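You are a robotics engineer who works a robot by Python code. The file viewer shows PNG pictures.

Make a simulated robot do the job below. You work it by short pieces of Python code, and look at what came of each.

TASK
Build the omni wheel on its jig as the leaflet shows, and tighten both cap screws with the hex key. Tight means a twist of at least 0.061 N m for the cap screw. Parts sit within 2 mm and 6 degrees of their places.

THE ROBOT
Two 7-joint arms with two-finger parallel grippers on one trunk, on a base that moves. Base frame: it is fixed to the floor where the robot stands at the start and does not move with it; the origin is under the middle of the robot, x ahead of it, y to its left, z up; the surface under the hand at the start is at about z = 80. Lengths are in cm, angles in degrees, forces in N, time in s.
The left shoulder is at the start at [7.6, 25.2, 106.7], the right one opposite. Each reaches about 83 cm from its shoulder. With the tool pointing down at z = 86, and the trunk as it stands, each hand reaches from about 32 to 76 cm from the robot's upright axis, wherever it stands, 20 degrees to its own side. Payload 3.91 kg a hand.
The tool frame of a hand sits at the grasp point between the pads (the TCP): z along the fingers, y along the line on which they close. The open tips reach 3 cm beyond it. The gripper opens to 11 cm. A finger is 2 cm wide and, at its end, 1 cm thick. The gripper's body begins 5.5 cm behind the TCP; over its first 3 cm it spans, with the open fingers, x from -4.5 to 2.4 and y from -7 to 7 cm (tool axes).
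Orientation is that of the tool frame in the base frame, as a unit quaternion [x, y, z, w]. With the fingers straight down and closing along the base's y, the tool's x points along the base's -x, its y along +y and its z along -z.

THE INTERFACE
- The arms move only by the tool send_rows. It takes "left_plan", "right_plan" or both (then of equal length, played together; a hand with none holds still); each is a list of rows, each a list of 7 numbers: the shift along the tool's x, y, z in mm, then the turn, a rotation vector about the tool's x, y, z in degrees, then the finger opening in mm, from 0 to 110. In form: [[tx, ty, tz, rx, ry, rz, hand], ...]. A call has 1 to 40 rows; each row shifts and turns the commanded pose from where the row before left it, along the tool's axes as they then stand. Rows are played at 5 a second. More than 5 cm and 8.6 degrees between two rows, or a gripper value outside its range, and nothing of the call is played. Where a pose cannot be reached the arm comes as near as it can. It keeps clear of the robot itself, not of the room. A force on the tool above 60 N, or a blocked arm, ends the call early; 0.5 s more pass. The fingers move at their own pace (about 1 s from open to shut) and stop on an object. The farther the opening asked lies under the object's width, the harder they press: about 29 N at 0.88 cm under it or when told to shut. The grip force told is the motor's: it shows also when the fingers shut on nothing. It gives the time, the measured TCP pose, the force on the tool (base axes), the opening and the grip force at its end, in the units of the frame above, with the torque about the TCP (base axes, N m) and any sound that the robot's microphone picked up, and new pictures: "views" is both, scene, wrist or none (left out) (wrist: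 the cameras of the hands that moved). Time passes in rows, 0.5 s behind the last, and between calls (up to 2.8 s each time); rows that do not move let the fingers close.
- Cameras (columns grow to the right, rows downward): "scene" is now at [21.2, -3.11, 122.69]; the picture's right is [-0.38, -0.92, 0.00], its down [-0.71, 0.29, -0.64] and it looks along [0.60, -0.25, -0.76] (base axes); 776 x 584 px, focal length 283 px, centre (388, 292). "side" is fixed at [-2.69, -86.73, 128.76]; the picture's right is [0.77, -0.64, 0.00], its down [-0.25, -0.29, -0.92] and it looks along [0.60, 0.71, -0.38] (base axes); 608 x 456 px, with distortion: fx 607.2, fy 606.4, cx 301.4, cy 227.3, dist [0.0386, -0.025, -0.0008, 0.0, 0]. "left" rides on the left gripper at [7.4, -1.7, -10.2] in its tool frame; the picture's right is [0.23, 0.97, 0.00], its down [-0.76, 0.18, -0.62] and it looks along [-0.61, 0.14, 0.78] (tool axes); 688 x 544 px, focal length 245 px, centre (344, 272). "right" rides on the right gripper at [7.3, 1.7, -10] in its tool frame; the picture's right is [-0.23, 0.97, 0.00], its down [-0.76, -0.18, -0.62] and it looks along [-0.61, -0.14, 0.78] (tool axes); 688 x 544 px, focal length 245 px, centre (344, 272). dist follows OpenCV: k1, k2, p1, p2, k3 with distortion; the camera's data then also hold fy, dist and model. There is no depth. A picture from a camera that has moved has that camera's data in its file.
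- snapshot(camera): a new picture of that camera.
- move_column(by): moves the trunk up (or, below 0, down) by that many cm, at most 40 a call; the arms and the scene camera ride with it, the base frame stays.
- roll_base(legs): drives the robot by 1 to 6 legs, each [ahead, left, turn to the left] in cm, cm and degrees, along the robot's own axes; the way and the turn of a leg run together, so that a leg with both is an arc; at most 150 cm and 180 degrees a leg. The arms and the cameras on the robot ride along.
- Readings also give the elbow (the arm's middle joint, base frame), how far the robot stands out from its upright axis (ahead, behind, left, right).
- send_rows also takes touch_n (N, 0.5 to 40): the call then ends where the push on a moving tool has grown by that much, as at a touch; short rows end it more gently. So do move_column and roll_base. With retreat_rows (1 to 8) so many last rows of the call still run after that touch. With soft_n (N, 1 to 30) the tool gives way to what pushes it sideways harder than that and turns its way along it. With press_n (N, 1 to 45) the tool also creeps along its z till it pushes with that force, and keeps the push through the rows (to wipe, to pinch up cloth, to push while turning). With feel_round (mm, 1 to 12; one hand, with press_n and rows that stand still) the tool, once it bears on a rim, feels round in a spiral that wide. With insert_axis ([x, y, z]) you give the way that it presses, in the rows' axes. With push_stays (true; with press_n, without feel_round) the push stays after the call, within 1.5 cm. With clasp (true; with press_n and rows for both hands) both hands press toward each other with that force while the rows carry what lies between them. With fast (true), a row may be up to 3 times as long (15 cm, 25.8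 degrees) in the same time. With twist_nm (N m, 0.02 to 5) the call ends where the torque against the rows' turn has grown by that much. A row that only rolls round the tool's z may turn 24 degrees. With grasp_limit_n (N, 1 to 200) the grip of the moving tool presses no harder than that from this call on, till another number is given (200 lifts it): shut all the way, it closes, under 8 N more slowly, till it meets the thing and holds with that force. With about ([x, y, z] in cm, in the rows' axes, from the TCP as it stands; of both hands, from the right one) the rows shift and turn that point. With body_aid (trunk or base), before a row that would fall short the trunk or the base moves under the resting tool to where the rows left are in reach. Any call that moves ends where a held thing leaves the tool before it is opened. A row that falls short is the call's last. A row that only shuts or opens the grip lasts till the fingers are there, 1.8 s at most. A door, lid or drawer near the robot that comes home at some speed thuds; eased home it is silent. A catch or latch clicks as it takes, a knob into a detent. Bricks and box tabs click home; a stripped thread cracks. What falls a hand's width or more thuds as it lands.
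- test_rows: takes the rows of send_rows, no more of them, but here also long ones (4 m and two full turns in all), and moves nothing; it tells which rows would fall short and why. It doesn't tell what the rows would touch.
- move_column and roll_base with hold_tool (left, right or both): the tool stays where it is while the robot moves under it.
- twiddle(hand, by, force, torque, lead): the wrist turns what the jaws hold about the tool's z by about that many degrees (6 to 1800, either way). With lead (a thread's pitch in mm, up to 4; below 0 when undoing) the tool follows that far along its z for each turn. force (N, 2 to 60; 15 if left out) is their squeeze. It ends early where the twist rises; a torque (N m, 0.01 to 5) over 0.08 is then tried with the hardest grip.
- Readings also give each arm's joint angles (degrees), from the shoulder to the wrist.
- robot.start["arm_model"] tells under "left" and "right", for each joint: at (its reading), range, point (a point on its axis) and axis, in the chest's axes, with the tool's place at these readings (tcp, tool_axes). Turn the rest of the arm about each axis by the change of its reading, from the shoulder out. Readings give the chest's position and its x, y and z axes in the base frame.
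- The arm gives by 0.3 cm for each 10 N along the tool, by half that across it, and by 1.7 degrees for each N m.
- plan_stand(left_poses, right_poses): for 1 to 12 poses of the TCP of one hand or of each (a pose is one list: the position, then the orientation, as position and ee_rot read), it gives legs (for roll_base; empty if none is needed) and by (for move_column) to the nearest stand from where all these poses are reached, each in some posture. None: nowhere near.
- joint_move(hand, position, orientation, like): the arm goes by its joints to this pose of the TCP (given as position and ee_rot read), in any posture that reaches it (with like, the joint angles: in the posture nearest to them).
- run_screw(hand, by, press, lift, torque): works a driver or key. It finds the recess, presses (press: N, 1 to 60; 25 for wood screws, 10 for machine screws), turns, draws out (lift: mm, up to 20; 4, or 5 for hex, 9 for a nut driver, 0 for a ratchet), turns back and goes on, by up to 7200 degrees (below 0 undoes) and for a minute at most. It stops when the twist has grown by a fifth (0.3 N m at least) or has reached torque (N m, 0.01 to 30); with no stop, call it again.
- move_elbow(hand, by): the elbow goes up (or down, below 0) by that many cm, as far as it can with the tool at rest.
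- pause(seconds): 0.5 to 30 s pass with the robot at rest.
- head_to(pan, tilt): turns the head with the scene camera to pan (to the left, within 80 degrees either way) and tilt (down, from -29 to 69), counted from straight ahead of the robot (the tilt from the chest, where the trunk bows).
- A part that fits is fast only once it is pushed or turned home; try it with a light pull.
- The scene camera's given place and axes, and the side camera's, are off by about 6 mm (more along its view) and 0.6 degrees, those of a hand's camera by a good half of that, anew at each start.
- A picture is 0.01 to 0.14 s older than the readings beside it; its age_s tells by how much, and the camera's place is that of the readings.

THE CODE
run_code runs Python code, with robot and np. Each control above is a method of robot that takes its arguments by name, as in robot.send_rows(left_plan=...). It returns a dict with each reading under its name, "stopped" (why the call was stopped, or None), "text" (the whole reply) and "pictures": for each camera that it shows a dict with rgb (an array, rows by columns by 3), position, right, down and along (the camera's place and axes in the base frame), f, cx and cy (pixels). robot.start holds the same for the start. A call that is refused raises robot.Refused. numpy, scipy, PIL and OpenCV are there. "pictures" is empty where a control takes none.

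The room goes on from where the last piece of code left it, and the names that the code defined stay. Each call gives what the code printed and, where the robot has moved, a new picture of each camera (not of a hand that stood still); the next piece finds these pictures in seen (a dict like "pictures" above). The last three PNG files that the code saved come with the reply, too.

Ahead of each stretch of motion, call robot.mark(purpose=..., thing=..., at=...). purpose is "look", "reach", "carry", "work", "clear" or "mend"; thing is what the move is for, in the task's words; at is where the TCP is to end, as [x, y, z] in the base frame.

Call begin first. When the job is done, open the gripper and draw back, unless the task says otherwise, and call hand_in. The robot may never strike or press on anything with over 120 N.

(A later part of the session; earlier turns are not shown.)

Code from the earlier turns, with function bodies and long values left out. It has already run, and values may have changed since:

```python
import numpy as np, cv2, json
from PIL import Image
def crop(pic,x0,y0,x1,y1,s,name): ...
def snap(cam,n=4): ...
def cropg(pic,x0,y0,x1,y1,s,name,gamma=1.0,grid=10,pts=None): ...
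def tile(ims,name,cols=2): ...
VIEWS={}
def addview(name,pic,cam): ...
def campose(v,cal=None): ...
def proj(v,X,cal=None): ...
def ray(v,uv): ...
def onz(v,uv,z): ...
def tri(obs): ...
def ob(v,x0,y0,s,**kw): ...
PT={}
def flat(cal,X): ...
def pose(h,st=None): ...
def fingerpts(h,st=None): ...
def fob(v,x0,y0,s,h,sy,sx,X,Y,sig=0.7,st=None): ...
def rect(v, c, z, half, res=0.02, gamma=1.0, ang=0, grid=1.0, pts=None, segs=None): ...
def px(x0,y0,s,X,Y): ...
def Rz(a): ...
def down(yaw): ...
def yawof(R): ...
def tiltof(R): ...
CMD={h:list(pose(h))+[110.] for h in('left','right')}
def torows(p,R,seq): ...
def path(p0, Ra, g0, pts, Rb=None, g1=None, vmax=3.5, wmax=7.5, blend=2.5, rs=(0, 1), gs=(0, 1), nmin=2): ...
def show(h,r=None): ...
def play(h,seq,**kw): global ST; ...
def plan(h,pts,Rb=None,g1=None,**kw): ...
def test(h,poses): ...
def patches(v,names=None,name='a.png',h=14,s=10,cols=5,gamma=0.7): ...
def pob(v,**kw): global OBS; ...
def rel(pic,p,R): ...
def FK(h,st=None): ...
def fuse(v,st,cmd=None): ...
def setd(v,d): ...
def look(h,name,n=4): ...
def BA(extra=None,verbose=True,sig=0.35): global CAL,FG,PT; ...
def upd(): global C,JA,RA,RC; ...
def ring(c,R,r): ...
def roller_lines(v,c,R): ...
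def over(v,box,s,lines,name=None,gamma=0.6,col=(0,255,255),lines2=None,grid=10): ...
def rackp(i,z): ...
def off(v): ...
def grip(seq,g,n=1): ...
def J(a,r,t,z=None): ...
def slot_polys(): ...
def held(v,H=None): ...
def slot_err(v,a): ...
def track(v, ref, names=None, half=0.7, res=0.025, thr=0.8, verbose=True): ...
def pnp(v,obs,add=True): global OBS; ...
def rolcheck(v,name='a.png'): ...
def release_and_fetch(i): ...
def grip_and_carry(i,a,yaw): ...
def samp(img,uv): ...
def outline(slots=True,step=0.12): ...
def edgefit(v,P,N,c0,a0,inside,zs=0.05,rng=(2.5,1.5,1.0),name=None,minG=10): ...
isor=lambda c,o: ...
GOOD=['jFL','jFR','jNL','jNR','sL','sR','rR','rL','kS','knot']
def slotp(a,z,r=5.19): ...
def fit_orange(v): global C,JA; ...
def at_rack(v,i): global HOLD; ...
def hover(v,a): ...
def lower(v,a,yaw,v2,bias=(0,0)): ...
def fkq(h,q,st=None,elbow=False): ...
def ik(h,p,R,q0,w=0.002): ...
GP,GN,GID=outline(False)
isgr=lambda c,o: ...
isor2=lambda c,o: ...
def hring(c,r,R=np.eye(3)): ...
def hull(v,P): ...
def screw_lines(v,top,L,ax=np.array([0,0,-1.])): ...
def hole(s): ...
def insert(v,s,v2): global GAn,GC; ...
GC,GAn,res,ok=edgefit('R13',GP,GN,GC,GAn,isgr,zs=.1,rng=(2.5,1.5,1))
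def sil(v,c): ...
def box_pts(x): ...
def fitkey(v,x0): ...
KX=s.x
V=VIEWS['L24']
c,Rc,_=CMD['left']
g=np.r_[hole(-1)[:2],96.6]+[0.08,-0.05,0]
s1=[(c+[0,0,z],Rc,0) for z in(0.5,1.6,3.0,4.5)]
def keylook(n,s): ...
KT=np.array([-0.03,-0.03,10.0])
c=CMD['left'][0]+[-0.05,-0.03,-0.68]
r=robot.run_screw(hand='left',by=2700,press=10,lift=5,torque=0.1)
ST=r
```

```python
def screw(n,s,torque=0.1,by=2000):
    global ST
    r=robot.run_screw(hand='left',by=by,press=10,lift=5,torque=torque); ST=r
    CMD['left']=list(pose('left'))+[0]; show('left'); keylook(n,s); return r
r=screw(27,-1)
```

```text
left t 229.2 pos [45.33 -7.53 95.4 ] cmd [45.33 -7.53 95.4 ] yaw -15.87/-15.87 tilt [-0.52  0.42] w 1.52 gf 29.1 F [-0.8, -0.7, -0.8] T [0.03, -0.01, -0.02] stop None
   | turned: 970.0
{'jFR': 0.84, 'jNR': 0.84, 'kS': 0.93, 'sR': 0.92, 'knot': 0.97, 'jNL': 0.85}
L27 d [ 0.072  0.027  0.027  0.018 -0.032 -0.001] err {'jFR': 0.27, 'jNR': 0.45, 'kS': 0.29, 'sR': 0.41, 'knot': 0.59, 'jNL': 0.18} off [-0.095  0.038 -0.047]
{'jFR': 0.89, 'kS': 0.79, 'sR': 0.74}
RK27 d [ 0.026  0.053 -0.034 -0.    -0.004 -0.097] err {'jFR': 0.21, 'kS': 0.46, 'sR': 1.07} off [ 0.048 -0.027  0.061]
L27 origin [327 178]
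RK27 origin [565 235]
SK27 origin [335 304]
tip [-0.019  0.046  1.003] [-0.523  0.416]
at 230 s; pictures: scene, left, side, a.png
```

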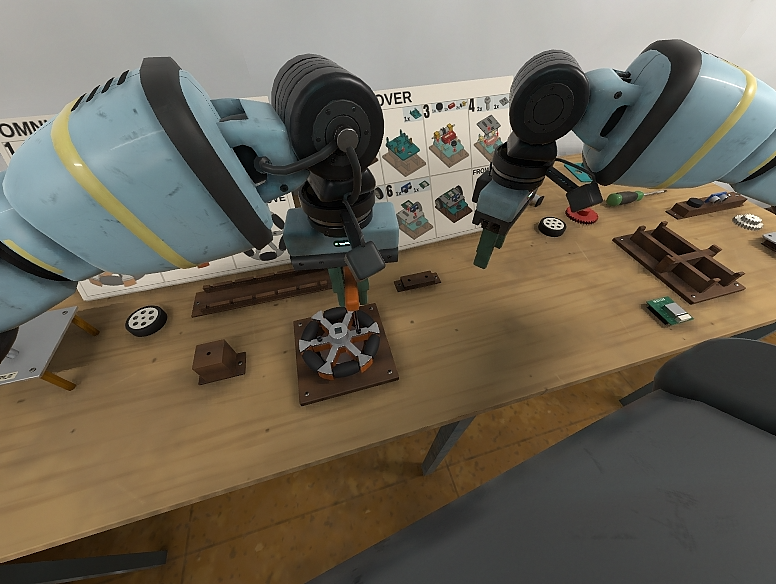

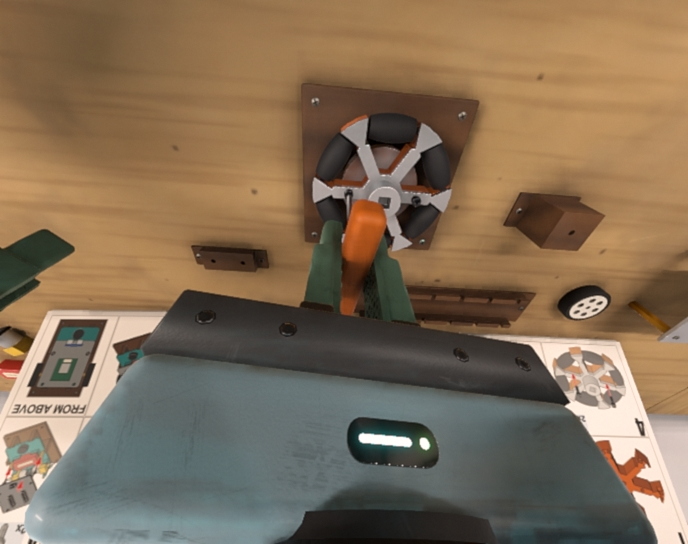

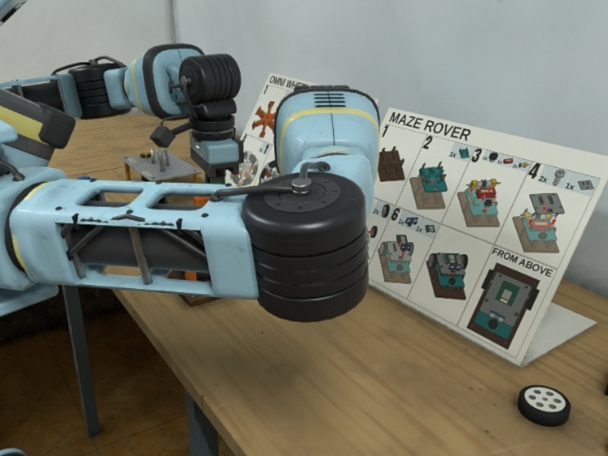

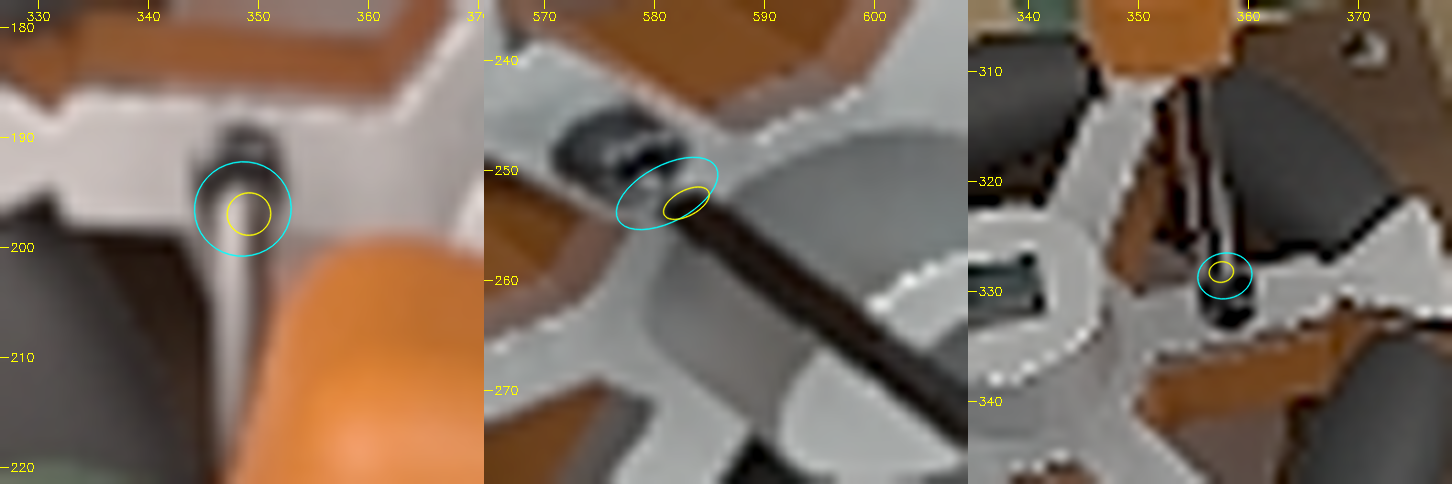

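```python
print(r.keys()); print(r['text'][-400:])
v='RK27'; gc,ga,_,_=edgefit(v,GP,GN,GC,GAn,isgr,zs=.03,rng=(2.5,1.5,1)); h=gc+Rz(ga)@[0,-3,0]
tile([over(v,(562,235,596,265),20,[]),over(v,(562,235,596,265),20,screw_lines(v,h+[0,0,.5],.5)[:2])],'a.png')
```

```text
dict_keys(['stopped', 'text', 't', 'left_position', 'left_ee_rot', 'left_force', 'left_ft_torque', 'left_grip_width', 'left_gripper_force', 'left_joint angles', 'left_elbow', 'right_position', 'right_ee_rot', 'right_force', 'right_ft_torque', 'right_grip_width', 'right_gripper_force', 'right_joint angles', 'right_elbow', 'trunk travel left (down, up)', 'robot x, y, heading', 'stands out', 'chest position', 'chest axes', 'head pan, tilt', 'turned', 'pictures'])
ripper_force: 0.0
right_joint angles: [125.8, 61.9, -85.0, 113.3, 95.3, -97.0, 21.6]
right_elbow: [25.93, -53.06, 108.52]
trunk travel left (down, up): [-33.3, 18.1]
robot x, y, heading: [-0.03, 0.1, 0.0]
stands out: [52.2, 30.9, 30.9, 60.1]
chest position: [5.77, -0.01, 108.34]
chest axes: [[0.8516, 0.0, -0.5242], [0.0, 1.0, 0.0], [0.5242, 0.0, 0.8516]]
head pan, tilt: [-22.6, 49.9]
turned: 970.0
RK27 edgefit [-0.029 -0.086  0.058 -0.195] n 459 rms 0.23 mean -0.0
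at 230 s; pictures: a.png
```

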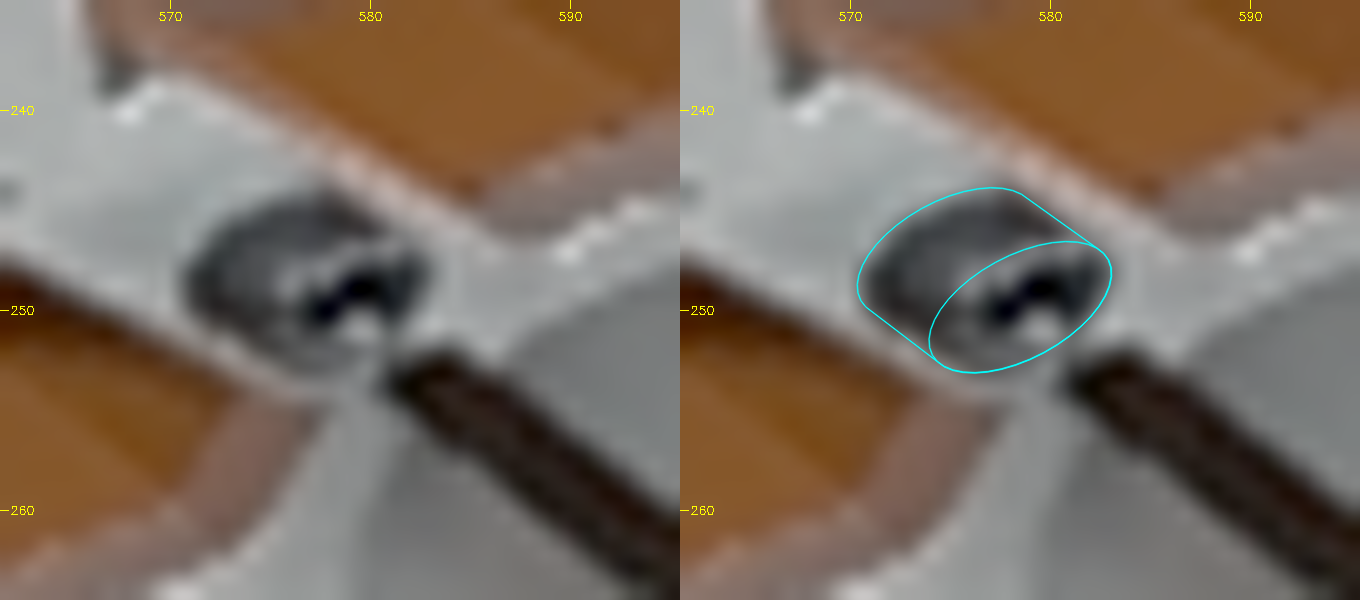

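```python
r=screw(28,-1,by=900)
```

```text
left t 236.9 pos [45.4  -7.67 94.68] cmd [45.4  -7.67 94.68] yaw 153.76/153.76 tilt [ 0.58 -0.02] w 1.52 gf 28.6 F [-1.2, -0.1, -0.6] T [0.03, 0.03, -0.02] stop the twist has grown
   | turned: 56.0
{'jFR': 0.95, 'kS': 0.86, 'knot': 0.97}
L28 d [-0.062 -0.04   0.084  0.002 -0.013  0.056] err {'jFR': 0.43, 'kS': 0.76, 'knot': 0.55} off [ 0.04  -0.025 -0.124]
{'jFR': 0.91, 'sR': 0.74}
RK28 d [-0.019  0.055 -0.013  0.023  0.013 -0.006] err {'jFR': 0.31, 'sR': 0.76} off [ 0.035 -0.012  0.062]
L28 origin [327 182]
RK28 origin [565 235]
SK28 origin [335 304]
tip [ 0.069 -0.044  0.361] [ 0.551 -0.101]
at 237 s; pictures: scene, left, side, a.png
```

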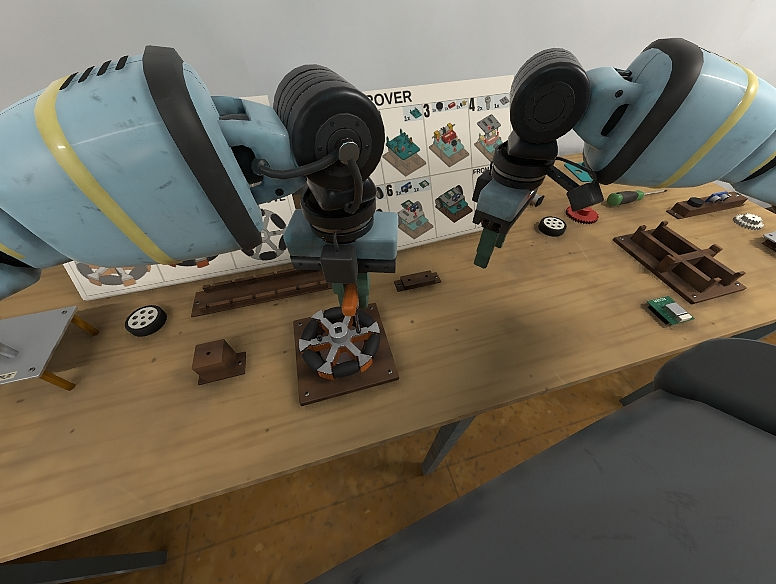

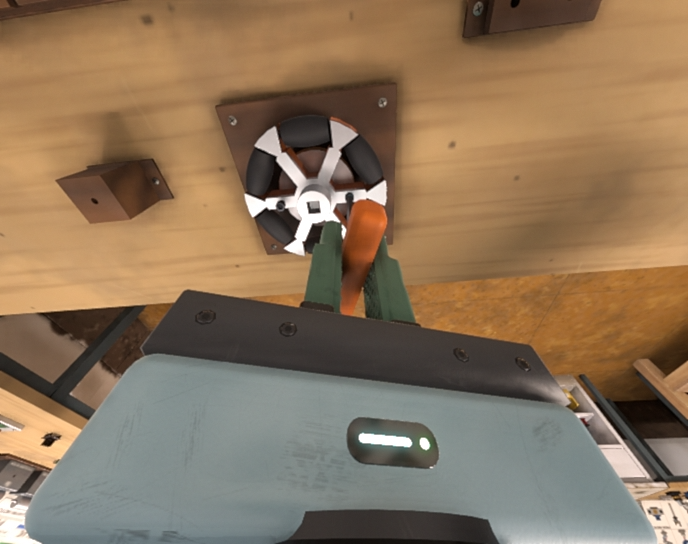

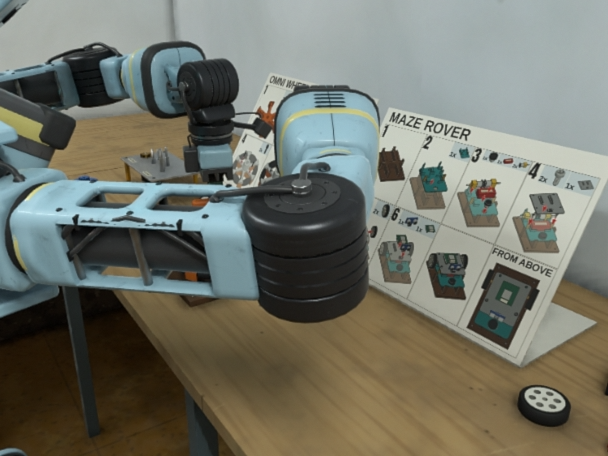

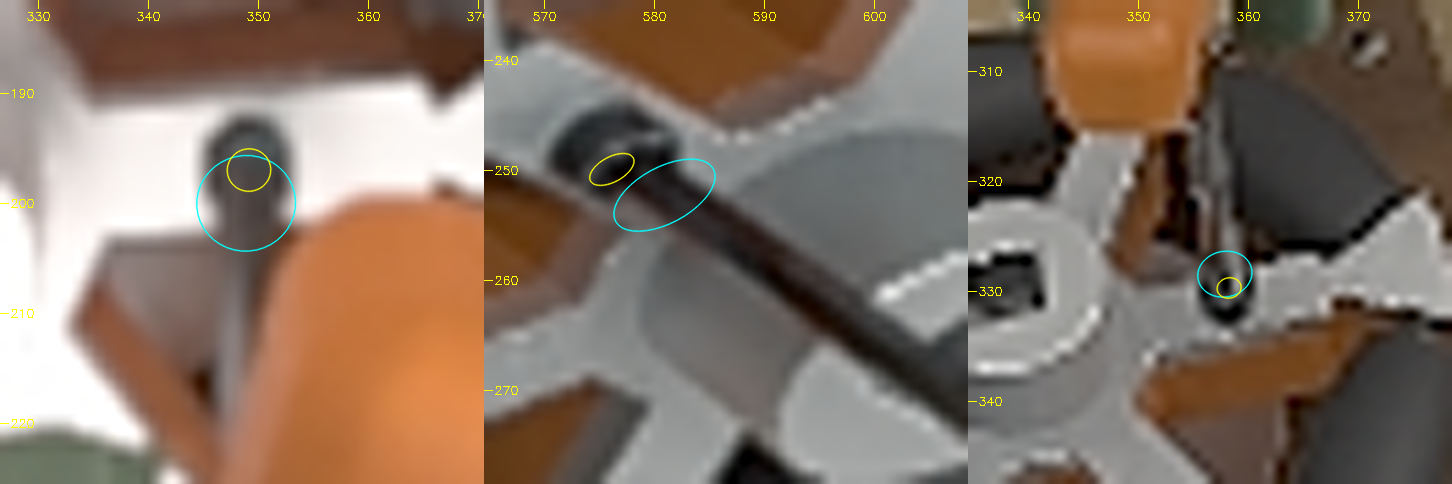

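```python
def snug():
    global ST
    y0=yawof(pose('left')[1])
    r=robot.send_rows(left_plan=[[0,0,0,0,0,1.2,0]]*22,press_n=8,twist_nm=0.1); ST=r
    CMD['left']=list(pose('left'))+[0]; show('left'); print('turned',y0-yawof(pose('left')[1])); return r
r=snug()
```

```text
left t 239.3 pos [45.36 -7.68 94.67] cmd [45.36 -7.68 94.67] yaw 144.84/144.84 tilt [ 0.69 -0.1 ] w 1.52 gf 29.1 F [1.0, 0.3, -0.6] T [0.05, -0.01, 0.07] stop stopped in row 9 (left hand): the torque grew by the amount asked; the commanded pose is now the measured one
   | left joints allow a turn about the tool's z of: [220.0, -120.0]
   | stopped in row 9 (left hand): the torque grew by the amount asked; the commanded pose is now the measured one
turned 8.92730858017373
at 239 s; pictures: scene, left, side
```

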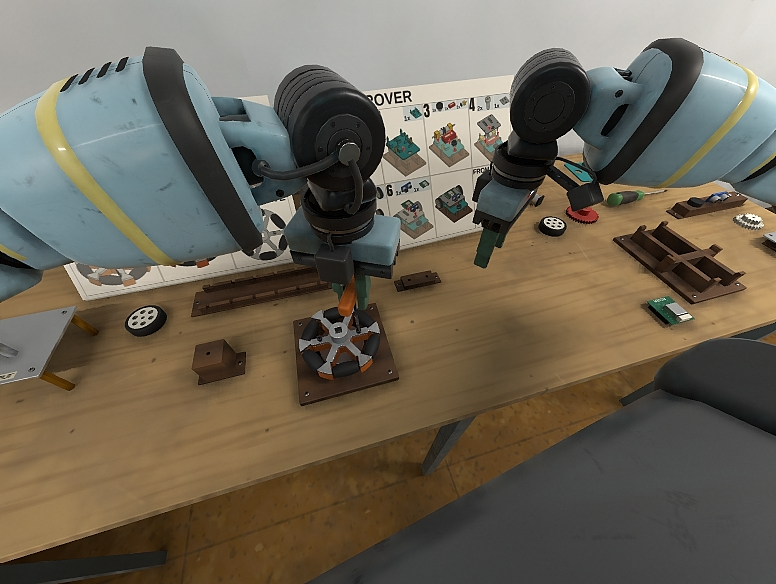

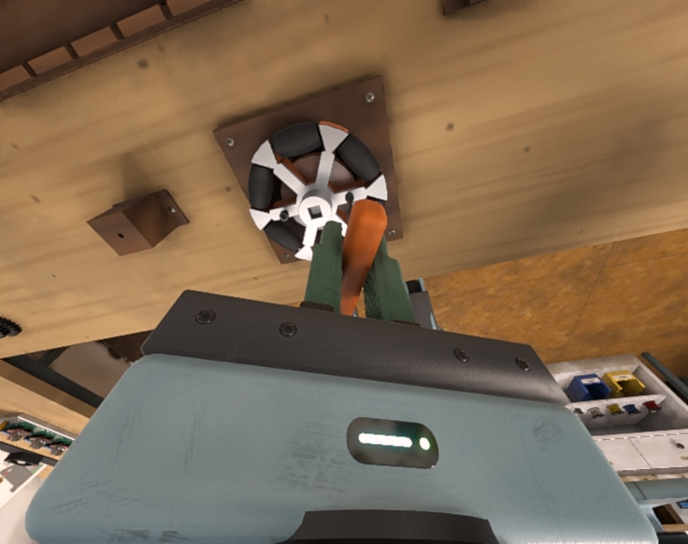

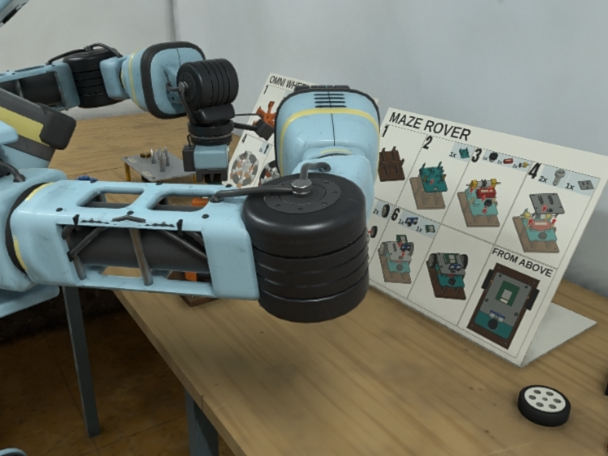

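```python
KT=np.array([-0.02,-0.1,10.0])
c=(pose('left')[0]+FK('left')[0])/2; Rc=pose('left')[1]; CMD['left']=[c,Rc,0]
R1=Rz(2.5)@Rc; Rn=down(155); g=hole(1)+[0,0,0.85+0.6]-Rn@KT
robot.mark(purpose='carry',thing='hex key',at=g.round(2).tolist())
s1=[(c,R1,0),(c+[0,0,0.25],R1,0),(c+[0,0,0.9],R1,0)]
r=play('left',s1+path(*s1[-1],[np.r_[c[:2],97.6],np.r_[g[:2],97.6],g],Rn,0,vmax=1.6,blend=1.2,rs=(.1,.8)))
keylook(29,1)
```

```text
left t 241.9 pos [46.26 -1.63 95.89] cmd [46.09 -1.72 95.89] yaw 154.82/155.00 tilt [0.02 0.11] w 1.52 gf 29.4 F [0.1, 0.0, 0.1] T [0.03, 0.01, 0.01] stop None
   | left joints allow a turn about the tool's z of: [230.0, -110.0]
{'jFR': 0.86, 'kS': 0.86, 'jNR': 0.8}
L29 d [-0.101 -0.066  0.039 -0.015  0.019  0.031] err {'jFR': 0.63, 'kS': 0.81, 'jNR': 0.45} off [ 0.011 -0.035  0.006]
{'jFR': 0.87, 'kS': 0.93, 'sR': 0.73}
RK29 d [-0.03   0.083 -0.017  0.012  0.014 -0.043] err {'jFR': 0.46, 'kS': 0.46, 'sR': 0.52} off [ 0.038 -0.036  0.066]
L29 origin [327 175]
RK29 origin [605 254]
SK29 origin [296 313]
tip [-0.017  0.043  1.444] [-0.033  0.049]
at 242 s; pictures: scene, left, side, a.png
```

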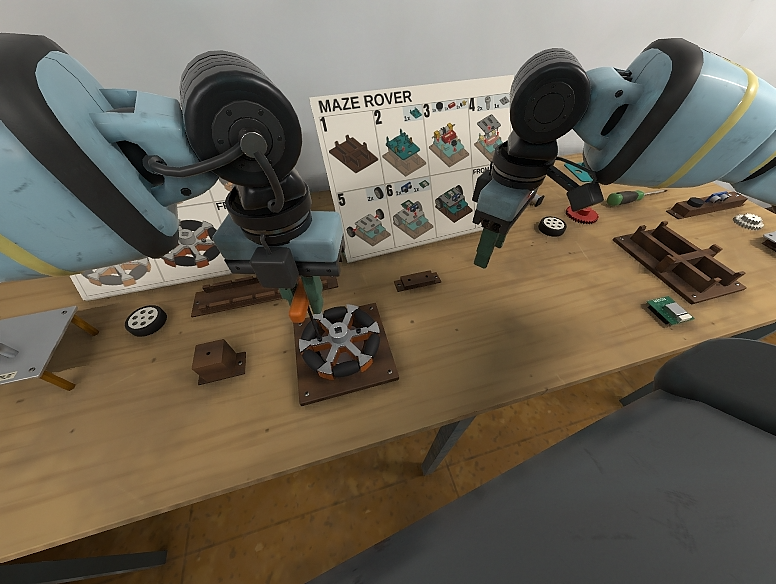

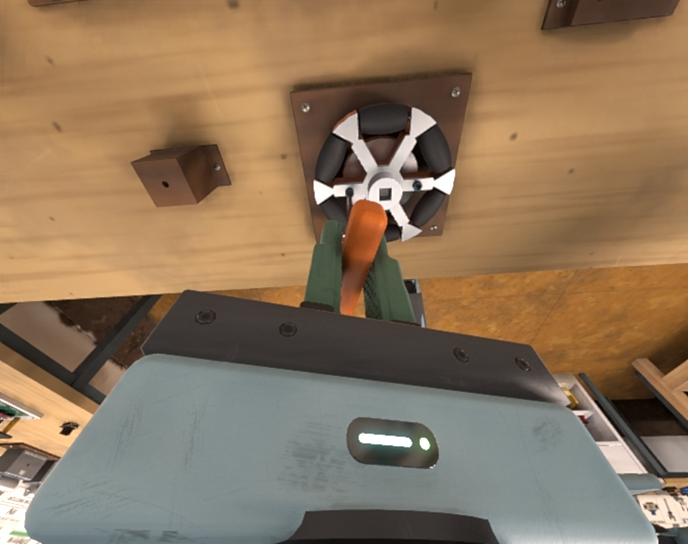

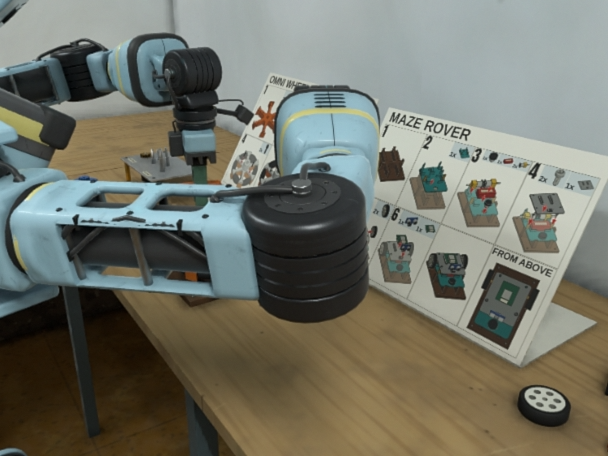

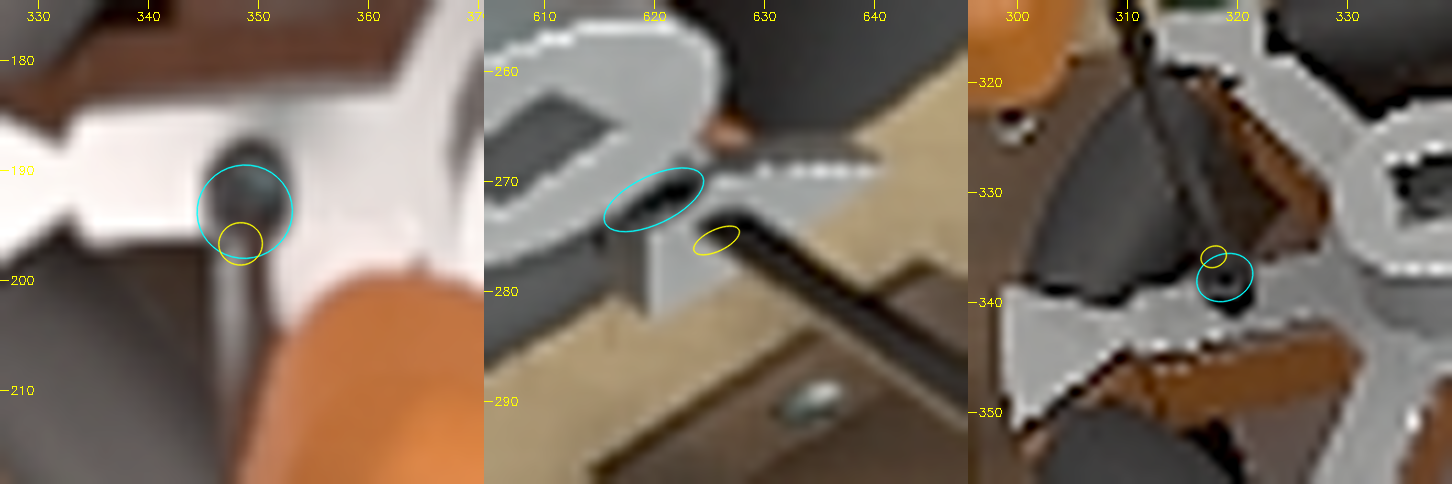

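```python
hd=[('L29',px(327,175,11,250,197)),('RK29',px(605,254,11,172,200)),('SK29',px(296,313,11,258,278))]
tp_=[('L29',px(327,175,11,238,243)),('RK29',px(605,254,11,243,228)),('SK29',px(296,313,11,245,257))]
H1=tri(hd);T1=tri(tp_); print(H1,T1,T1-H1,hole(1))
print([np.round(proj(v,H1)-u,1) for v,u in hd],[np.round(proj(v,T1)-u,1) for v,u in tp_])
print((T1-VIEWS['L29']['tp'])@VIEWS['L29']['tR'])
isgl=lambda c,o:(c[:,2]>0.85*c[:,0])&(c[:,0]>150)&(c[:,2]>o[:,2]+15)
edgefit('L29',GP,GN,GC,GAn,isgl,zs=.03,rng=(2.5,1.5,1)); edgefit('RK29',GP,GN,GC,GAn,isgr,zs=.03,rng=(2.5,1.5,1));
```

```text
[46.145 -1.648 85.266] [46.055 -1.565 85.859] [-0.09   0.083  0.593] [46.118 -1.625 84.444]
[array([-0.3,  0.9]), array([-0.9, -0.1]), array([-0. , -0.2])] [array([0.1, 0.5]), array([-0.7,  0.6]), array([0. , 0.3])]
[-0.069 -0.095 10.029]
L29 edgefit [ 0.051 -0.049  0.043 -0.275] n 420 rms 0.18 mean -0.02
RK29 edgefit [-0.034 -0.071  0.043 -0.193] n 456 rms 0.24 mean 0.0
at 242 s; pictures: none, as the robot has not moved
```

```python
robot.mark(purpose='work',thing='second cap screw',at=[46.12,-1.65,94.7])
r=screw(30,1,by=2700)
```

```text
left t 296.5 pos [46.18 -1.61 95.68] cmd [46.18 -1.61 95.68] yaw -44.66/-44.66 tilt [-1.14  0.84] w 1.52 gf 28.7 F [0.0, 0.3, -0.2] T [0.0, -0.01, -0.01] stop None
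   | turned: 101.0
{'jFR': 0.88, 'jNR': 0.76, 'kS': 0.89, 'knot': 0.98, 'jNL': 0.83}
L30 d [ 0.008 -0.031 -0.031 -0.029 -0.002  0.085] err {'jFR': 0.61, 'jNR': 2.14, 'kS': 0.49, 'knot': 0.7, 'jNL': 1.21} off [-0.043  0.025  0.048]
{'jFR': 0.87, 'kS': 0.92, 'sR': 0.76}
RK30 d [-0.004  0.066 -0.016  0.02   0.005 -0.04 ] err {'jFR': 0.12, 'kS': 0.26, 'sR': 0.82} off [ 0.018 -0.032  0.066]
L30 origin [327 178]
RK30 origin [605 254]
SK30 origin [296 313]
tip [-0.144  0.04   1.191] [-1.108  0.776]
at 296 s; pictures: scene, left, side, a.png
```

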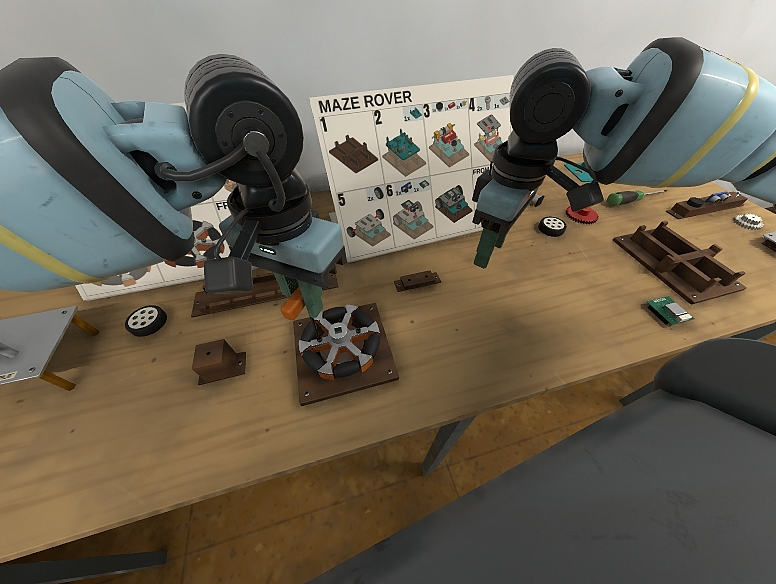

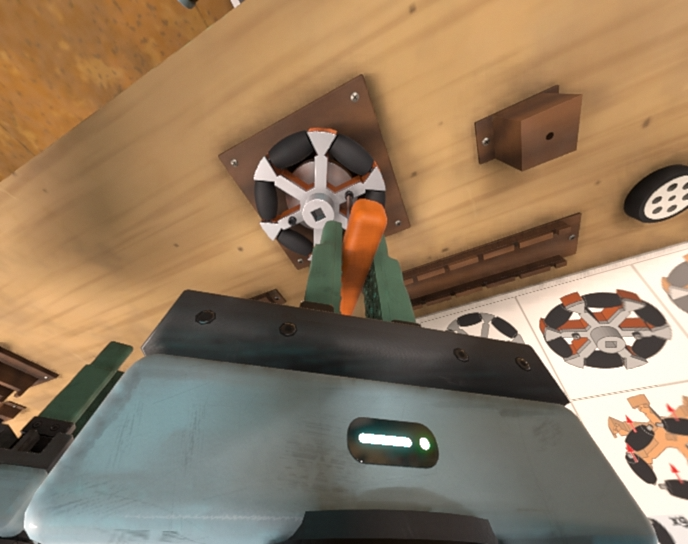

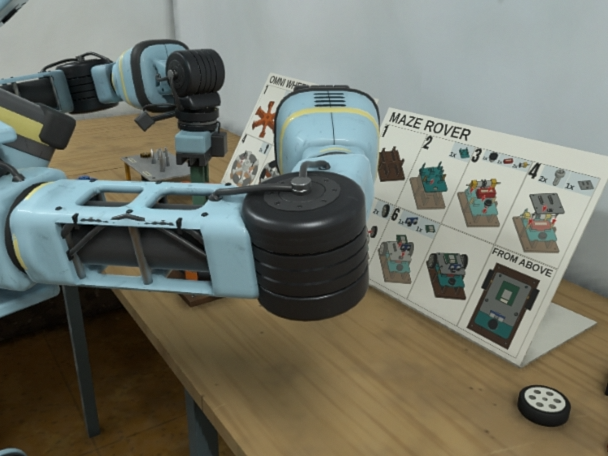

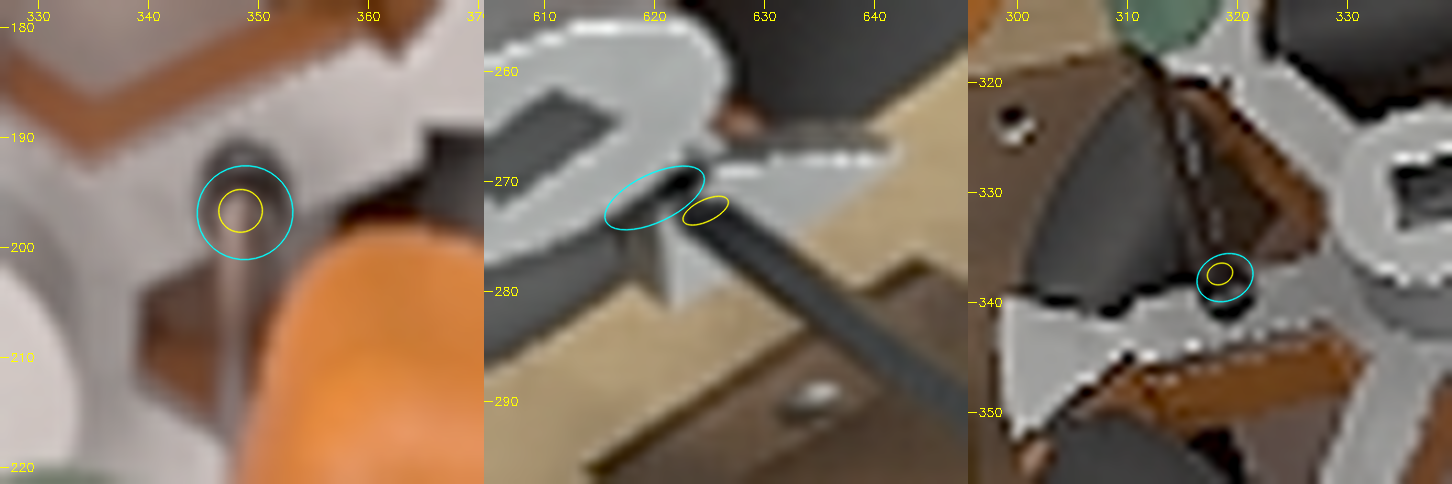

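```python
g1,a1,_,_=edgefit('L30',GP,GN,GC,GAn,isgl,zs=.03,rng=(3,2.5,1.5,1)); g2,a2,_,_=edgefit('RK30',GP,GN,GC,GAn,isgr,zs=.03,rng=(3,2.5,1.5,1))
print(g1+Rz(a1)@[0,3,0],g2+Rz(a2)@[0,3,0])
hd=[('L30',px(327,178,11,243,201)),('RK30',px(605,254,11,180,196)),('SK30',px(296,313,11,257,282))]
tp_=[('L30',px(327,178,11,238,211)),('RK30',px(605,254,11,226,210))]
H1=tri(hd);T1=tri(tp_); print(H1,T1,T1-H1); print((T1-VIEWS['L30']['tp'])@VIEWS['L30']['tR'])
tile([cropg(VIEWS[v],335,185,395,245,8,None,gamma=.8) for v in('L25','L29','L30')],'a.png',3)
```

```text
L30 edgefit [ 0.022  0.009 -0.     0.944] n 345 rms 0.18 mean 0.02
RK30 edgefit [-0.048 -0.052  0.042  0.972] n 454 rms 0.22 mean -0.02
[46.09  -1.61  84.443] [46.019 -1.671 84.485]
[46.043 -1.597 85.306] [45.953 -1.595 85.667] [-0.09   0.002  0.361]
[-0.012 -0.122  9.968]
at 296 s; pictures: a.png
```

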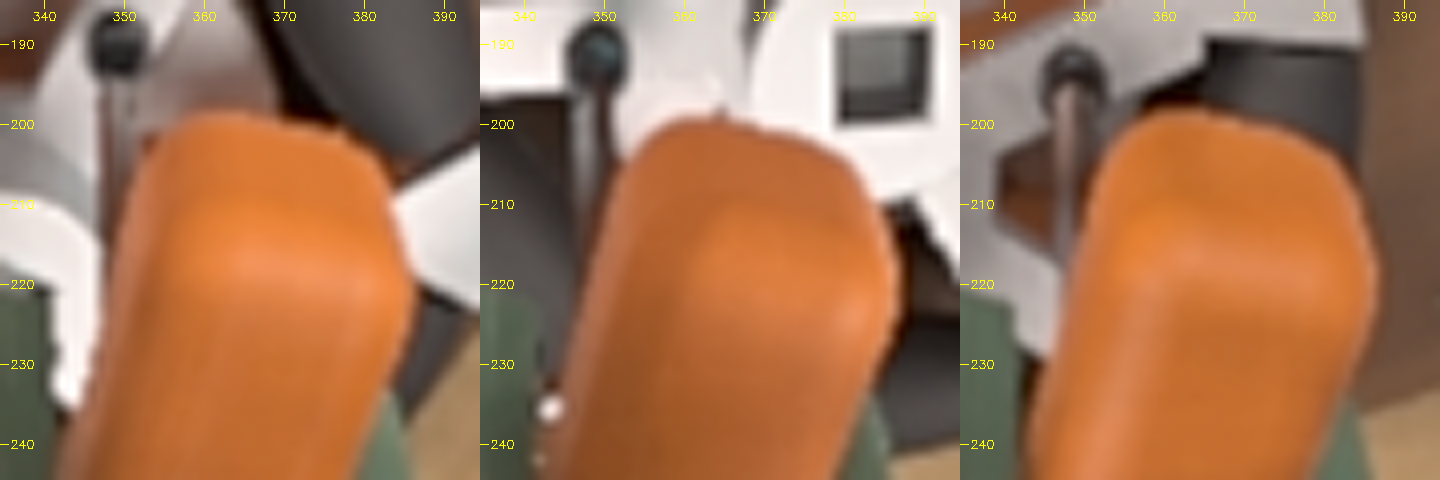

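```python
def upright(v,tip,target):
    V=VIEWS[v]; k=(tip-V['tp'])@V['tR']; Rn=down(yawof(V['tR'])); CMD['left']=[V['tp'],V['tR'],0]
    play('left',plan('left',[target-Rn@k],Rn,vmax=0.5,wmax=2))
upright('L30',T1,H1+[0.02,0,0.55])
KT=np.array([-0.02,-0.11,10.0]); keylook(31,1); Image.open('a.png').save('b.png')
e=held('L31',KT)-H1; print(e)
if np.linalg.norm(e[:2])<0.13: r=screw(32,1,by=2500)
```

```text
left t 297.0 pos [46.06 -1.56 95.88] cmd [46.14 -1.5  95.82] yaw -44.67/-44.59 tilt [-0.19  0.45] w 1.52 gf 29.1 F [-1.0, 0.5, -0.9] T [-0.02, 0.0, 0.02] stop None
   | left joints allow a turn about the tool's z of: [30.0, -310.0]
{'jFR': 0.91, 'jNR': 0.75, 'kS': 0.88, 'sL': 0.88, 'knot': 0.97, 'jNL': 0.8}
L31 d [-0.013 -0.006  0.003 -0.006  0.018  0.058] err {'jFR': 0.11, 'jNR': 0.46, 'kS': 0.48, 'sL': 0.23, 'knot': 0.84, 'jNL': 0.46} off [ 0.085  0.102 -0.075]
{'jFR': 0.89, 'kS': 0.92, 'sR': 0.76}
RK31 d [-0.006  0.071 -0.018  0.024  0.007 -0.042] err {'jFR': 0.17, 'kS': 0.26, 'sR': 0.98} off [ 0.012 -0.03   0.078]
L31 origin [327 177]
RK31 origin [605 254]
SK31 origin [296 313]
tip [-0.158  0.01   1.455] [-0.187  0.47 ]
[-0.083 -0.017  0.593]
left t 351.5 pos [46.2  -1.63 95.61] cmd [46.2  -1.63 95.61] yaw -26.60/-26.60 tilt [-1.    0.24] w 1.52 gf 29.2 F [0.5, -0.9, -0.3] T [-0.02, -0.01, 0.02] stop None
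   | turned: 789.0
{'jFR': 0.88, 'jNR': 0.76, 'kS': 0.91, 'sL': 0.89, 'sR': 0.87, 'knot': 0.98, 'jNL': 0.81}
L32 d [ 0.015 -0.038  0.022 -0.021 -0.003 -0.01 ] err {'jFR': 0.41, 'jNR': 0.5, 'kS': 0.68, 'sL': 0.08, 'sR': 0.24, 'knot': 0.66, 'jNL': 0.61} off [-0.004  0.016 -0.024]
{'jFR': 0.88, 'kS': 0.89, 'sR': 0.74}
RK32 d [ 0.022  0.082  0.002  0.032 -0.008 -0.049] err {'jFR': 0.19, 'kS': 0.28, 'sR': 0.88} off [ 0.025 -0.039  0.076]
L32 origin [328 178]
RK32 origin [605 254]
SK32 origin [296 313]
tip [-0.126 -0.089  1.192] [-1.033  0.223]
at 352 s; pictures: scene, left, side, b.png, a.png
```

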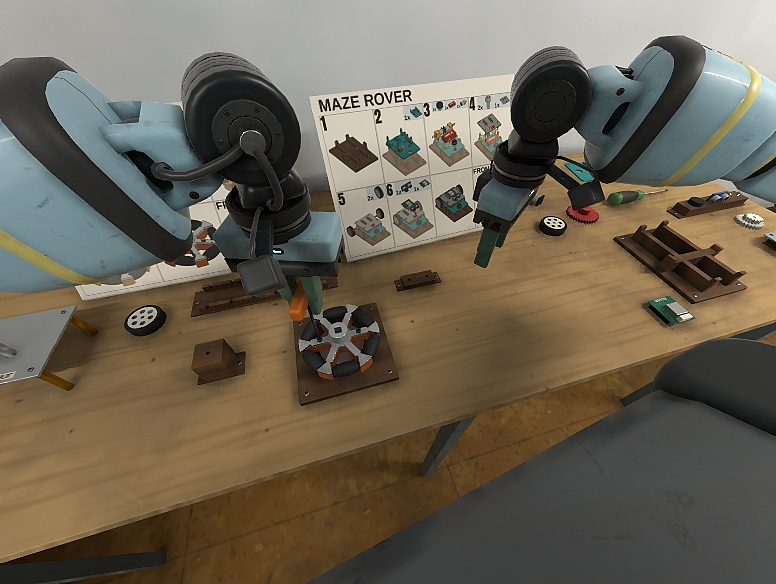

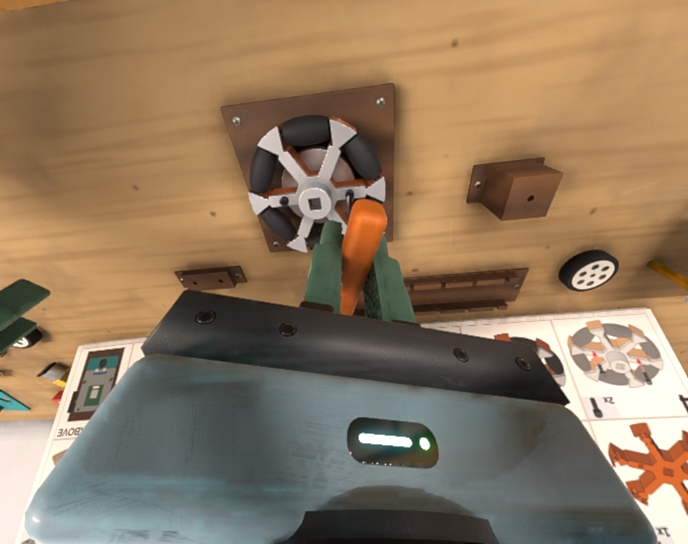

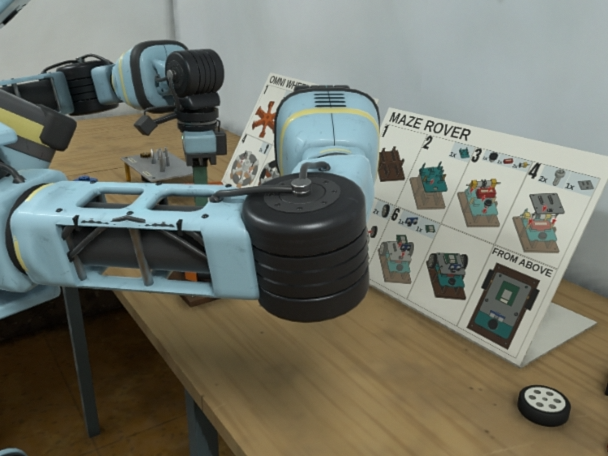

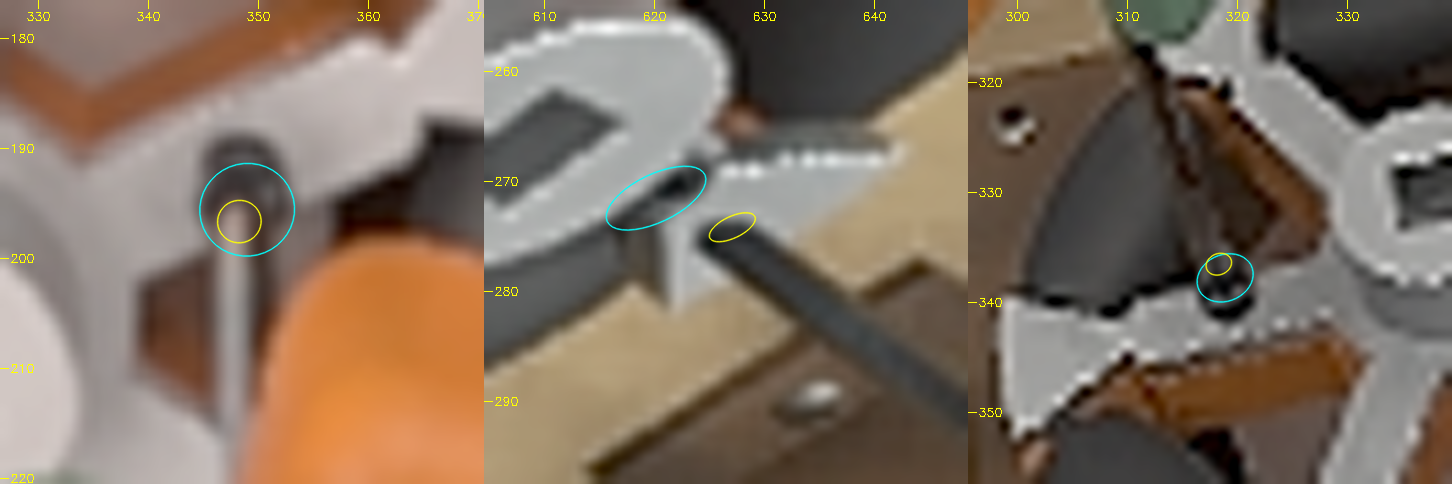

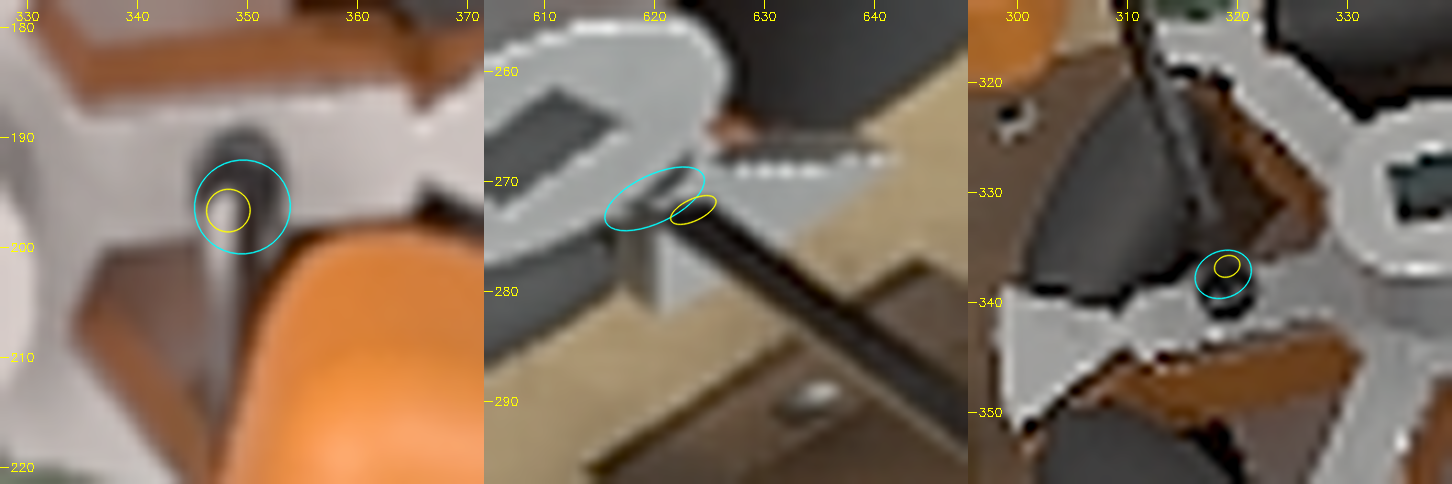

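```python
t=held('L32',KT); upright('L32',t,t+[0.04,0.04,0.0])
r=screw(33,1,by=2000)
```

```text
left t 352.4 pos [46.06 -1.54 95.54] cmd [46.06 -1.57 95.64] yaw -26.82/-26.66 tilt [ 0.45 -0.11] w 1.52 gf 29.4 F [-0.2, 1.3, -0.1] T [-0.02, -0.01, -0.02] stop None
   | left joints allow a turn about the tool's z of: [50.0, -290.0]
left t 404.3 pos [46.15 -1.59 95.43] cmd [46.15 -1.59 95.43] yaw -38.90/-38.90 tilt [-0.5   0.66] w 1.52 gf 29.1 F [0.3, -0.1, -0.5] T [-0.01, -0.02, 0.01] stop None
   | turned: 564.0
{'jFR': 0.89, 'jNR': 0.74, 'kS': 0.89, 'sL': 0.79, 'knot': 0.98, 'jNL': 0.83}
L33 d [ 0.044 -0.05  -0.058 -0.027 -0.012  0.052] err {'jFR': 0.51, 'jNR': 2.55, 'kS': 0.62, 'sL': 0.24, 'knot': 0.57, 'jNL': 1.0} off [0.004 0.03  0.016]
{'jFR': 0.87, 'kS': 0.92, 'sR': 0.74}
RK33 d [ 0.025  0.071  0.001  0.03  -0.009 -0.054] err {'jFR': 0.23, 'kS': 0.27, 'sR': 0.78} off [ 0.037 -0.044  0.08 ]
L33 origin [327 179]
RK33 origin [605 254]
SK33 origin [296 314]
tip [-0.099  0.01   0.971] [-0.424  0.588]
at 405 s; pictures: scene, left, side, a.png
```

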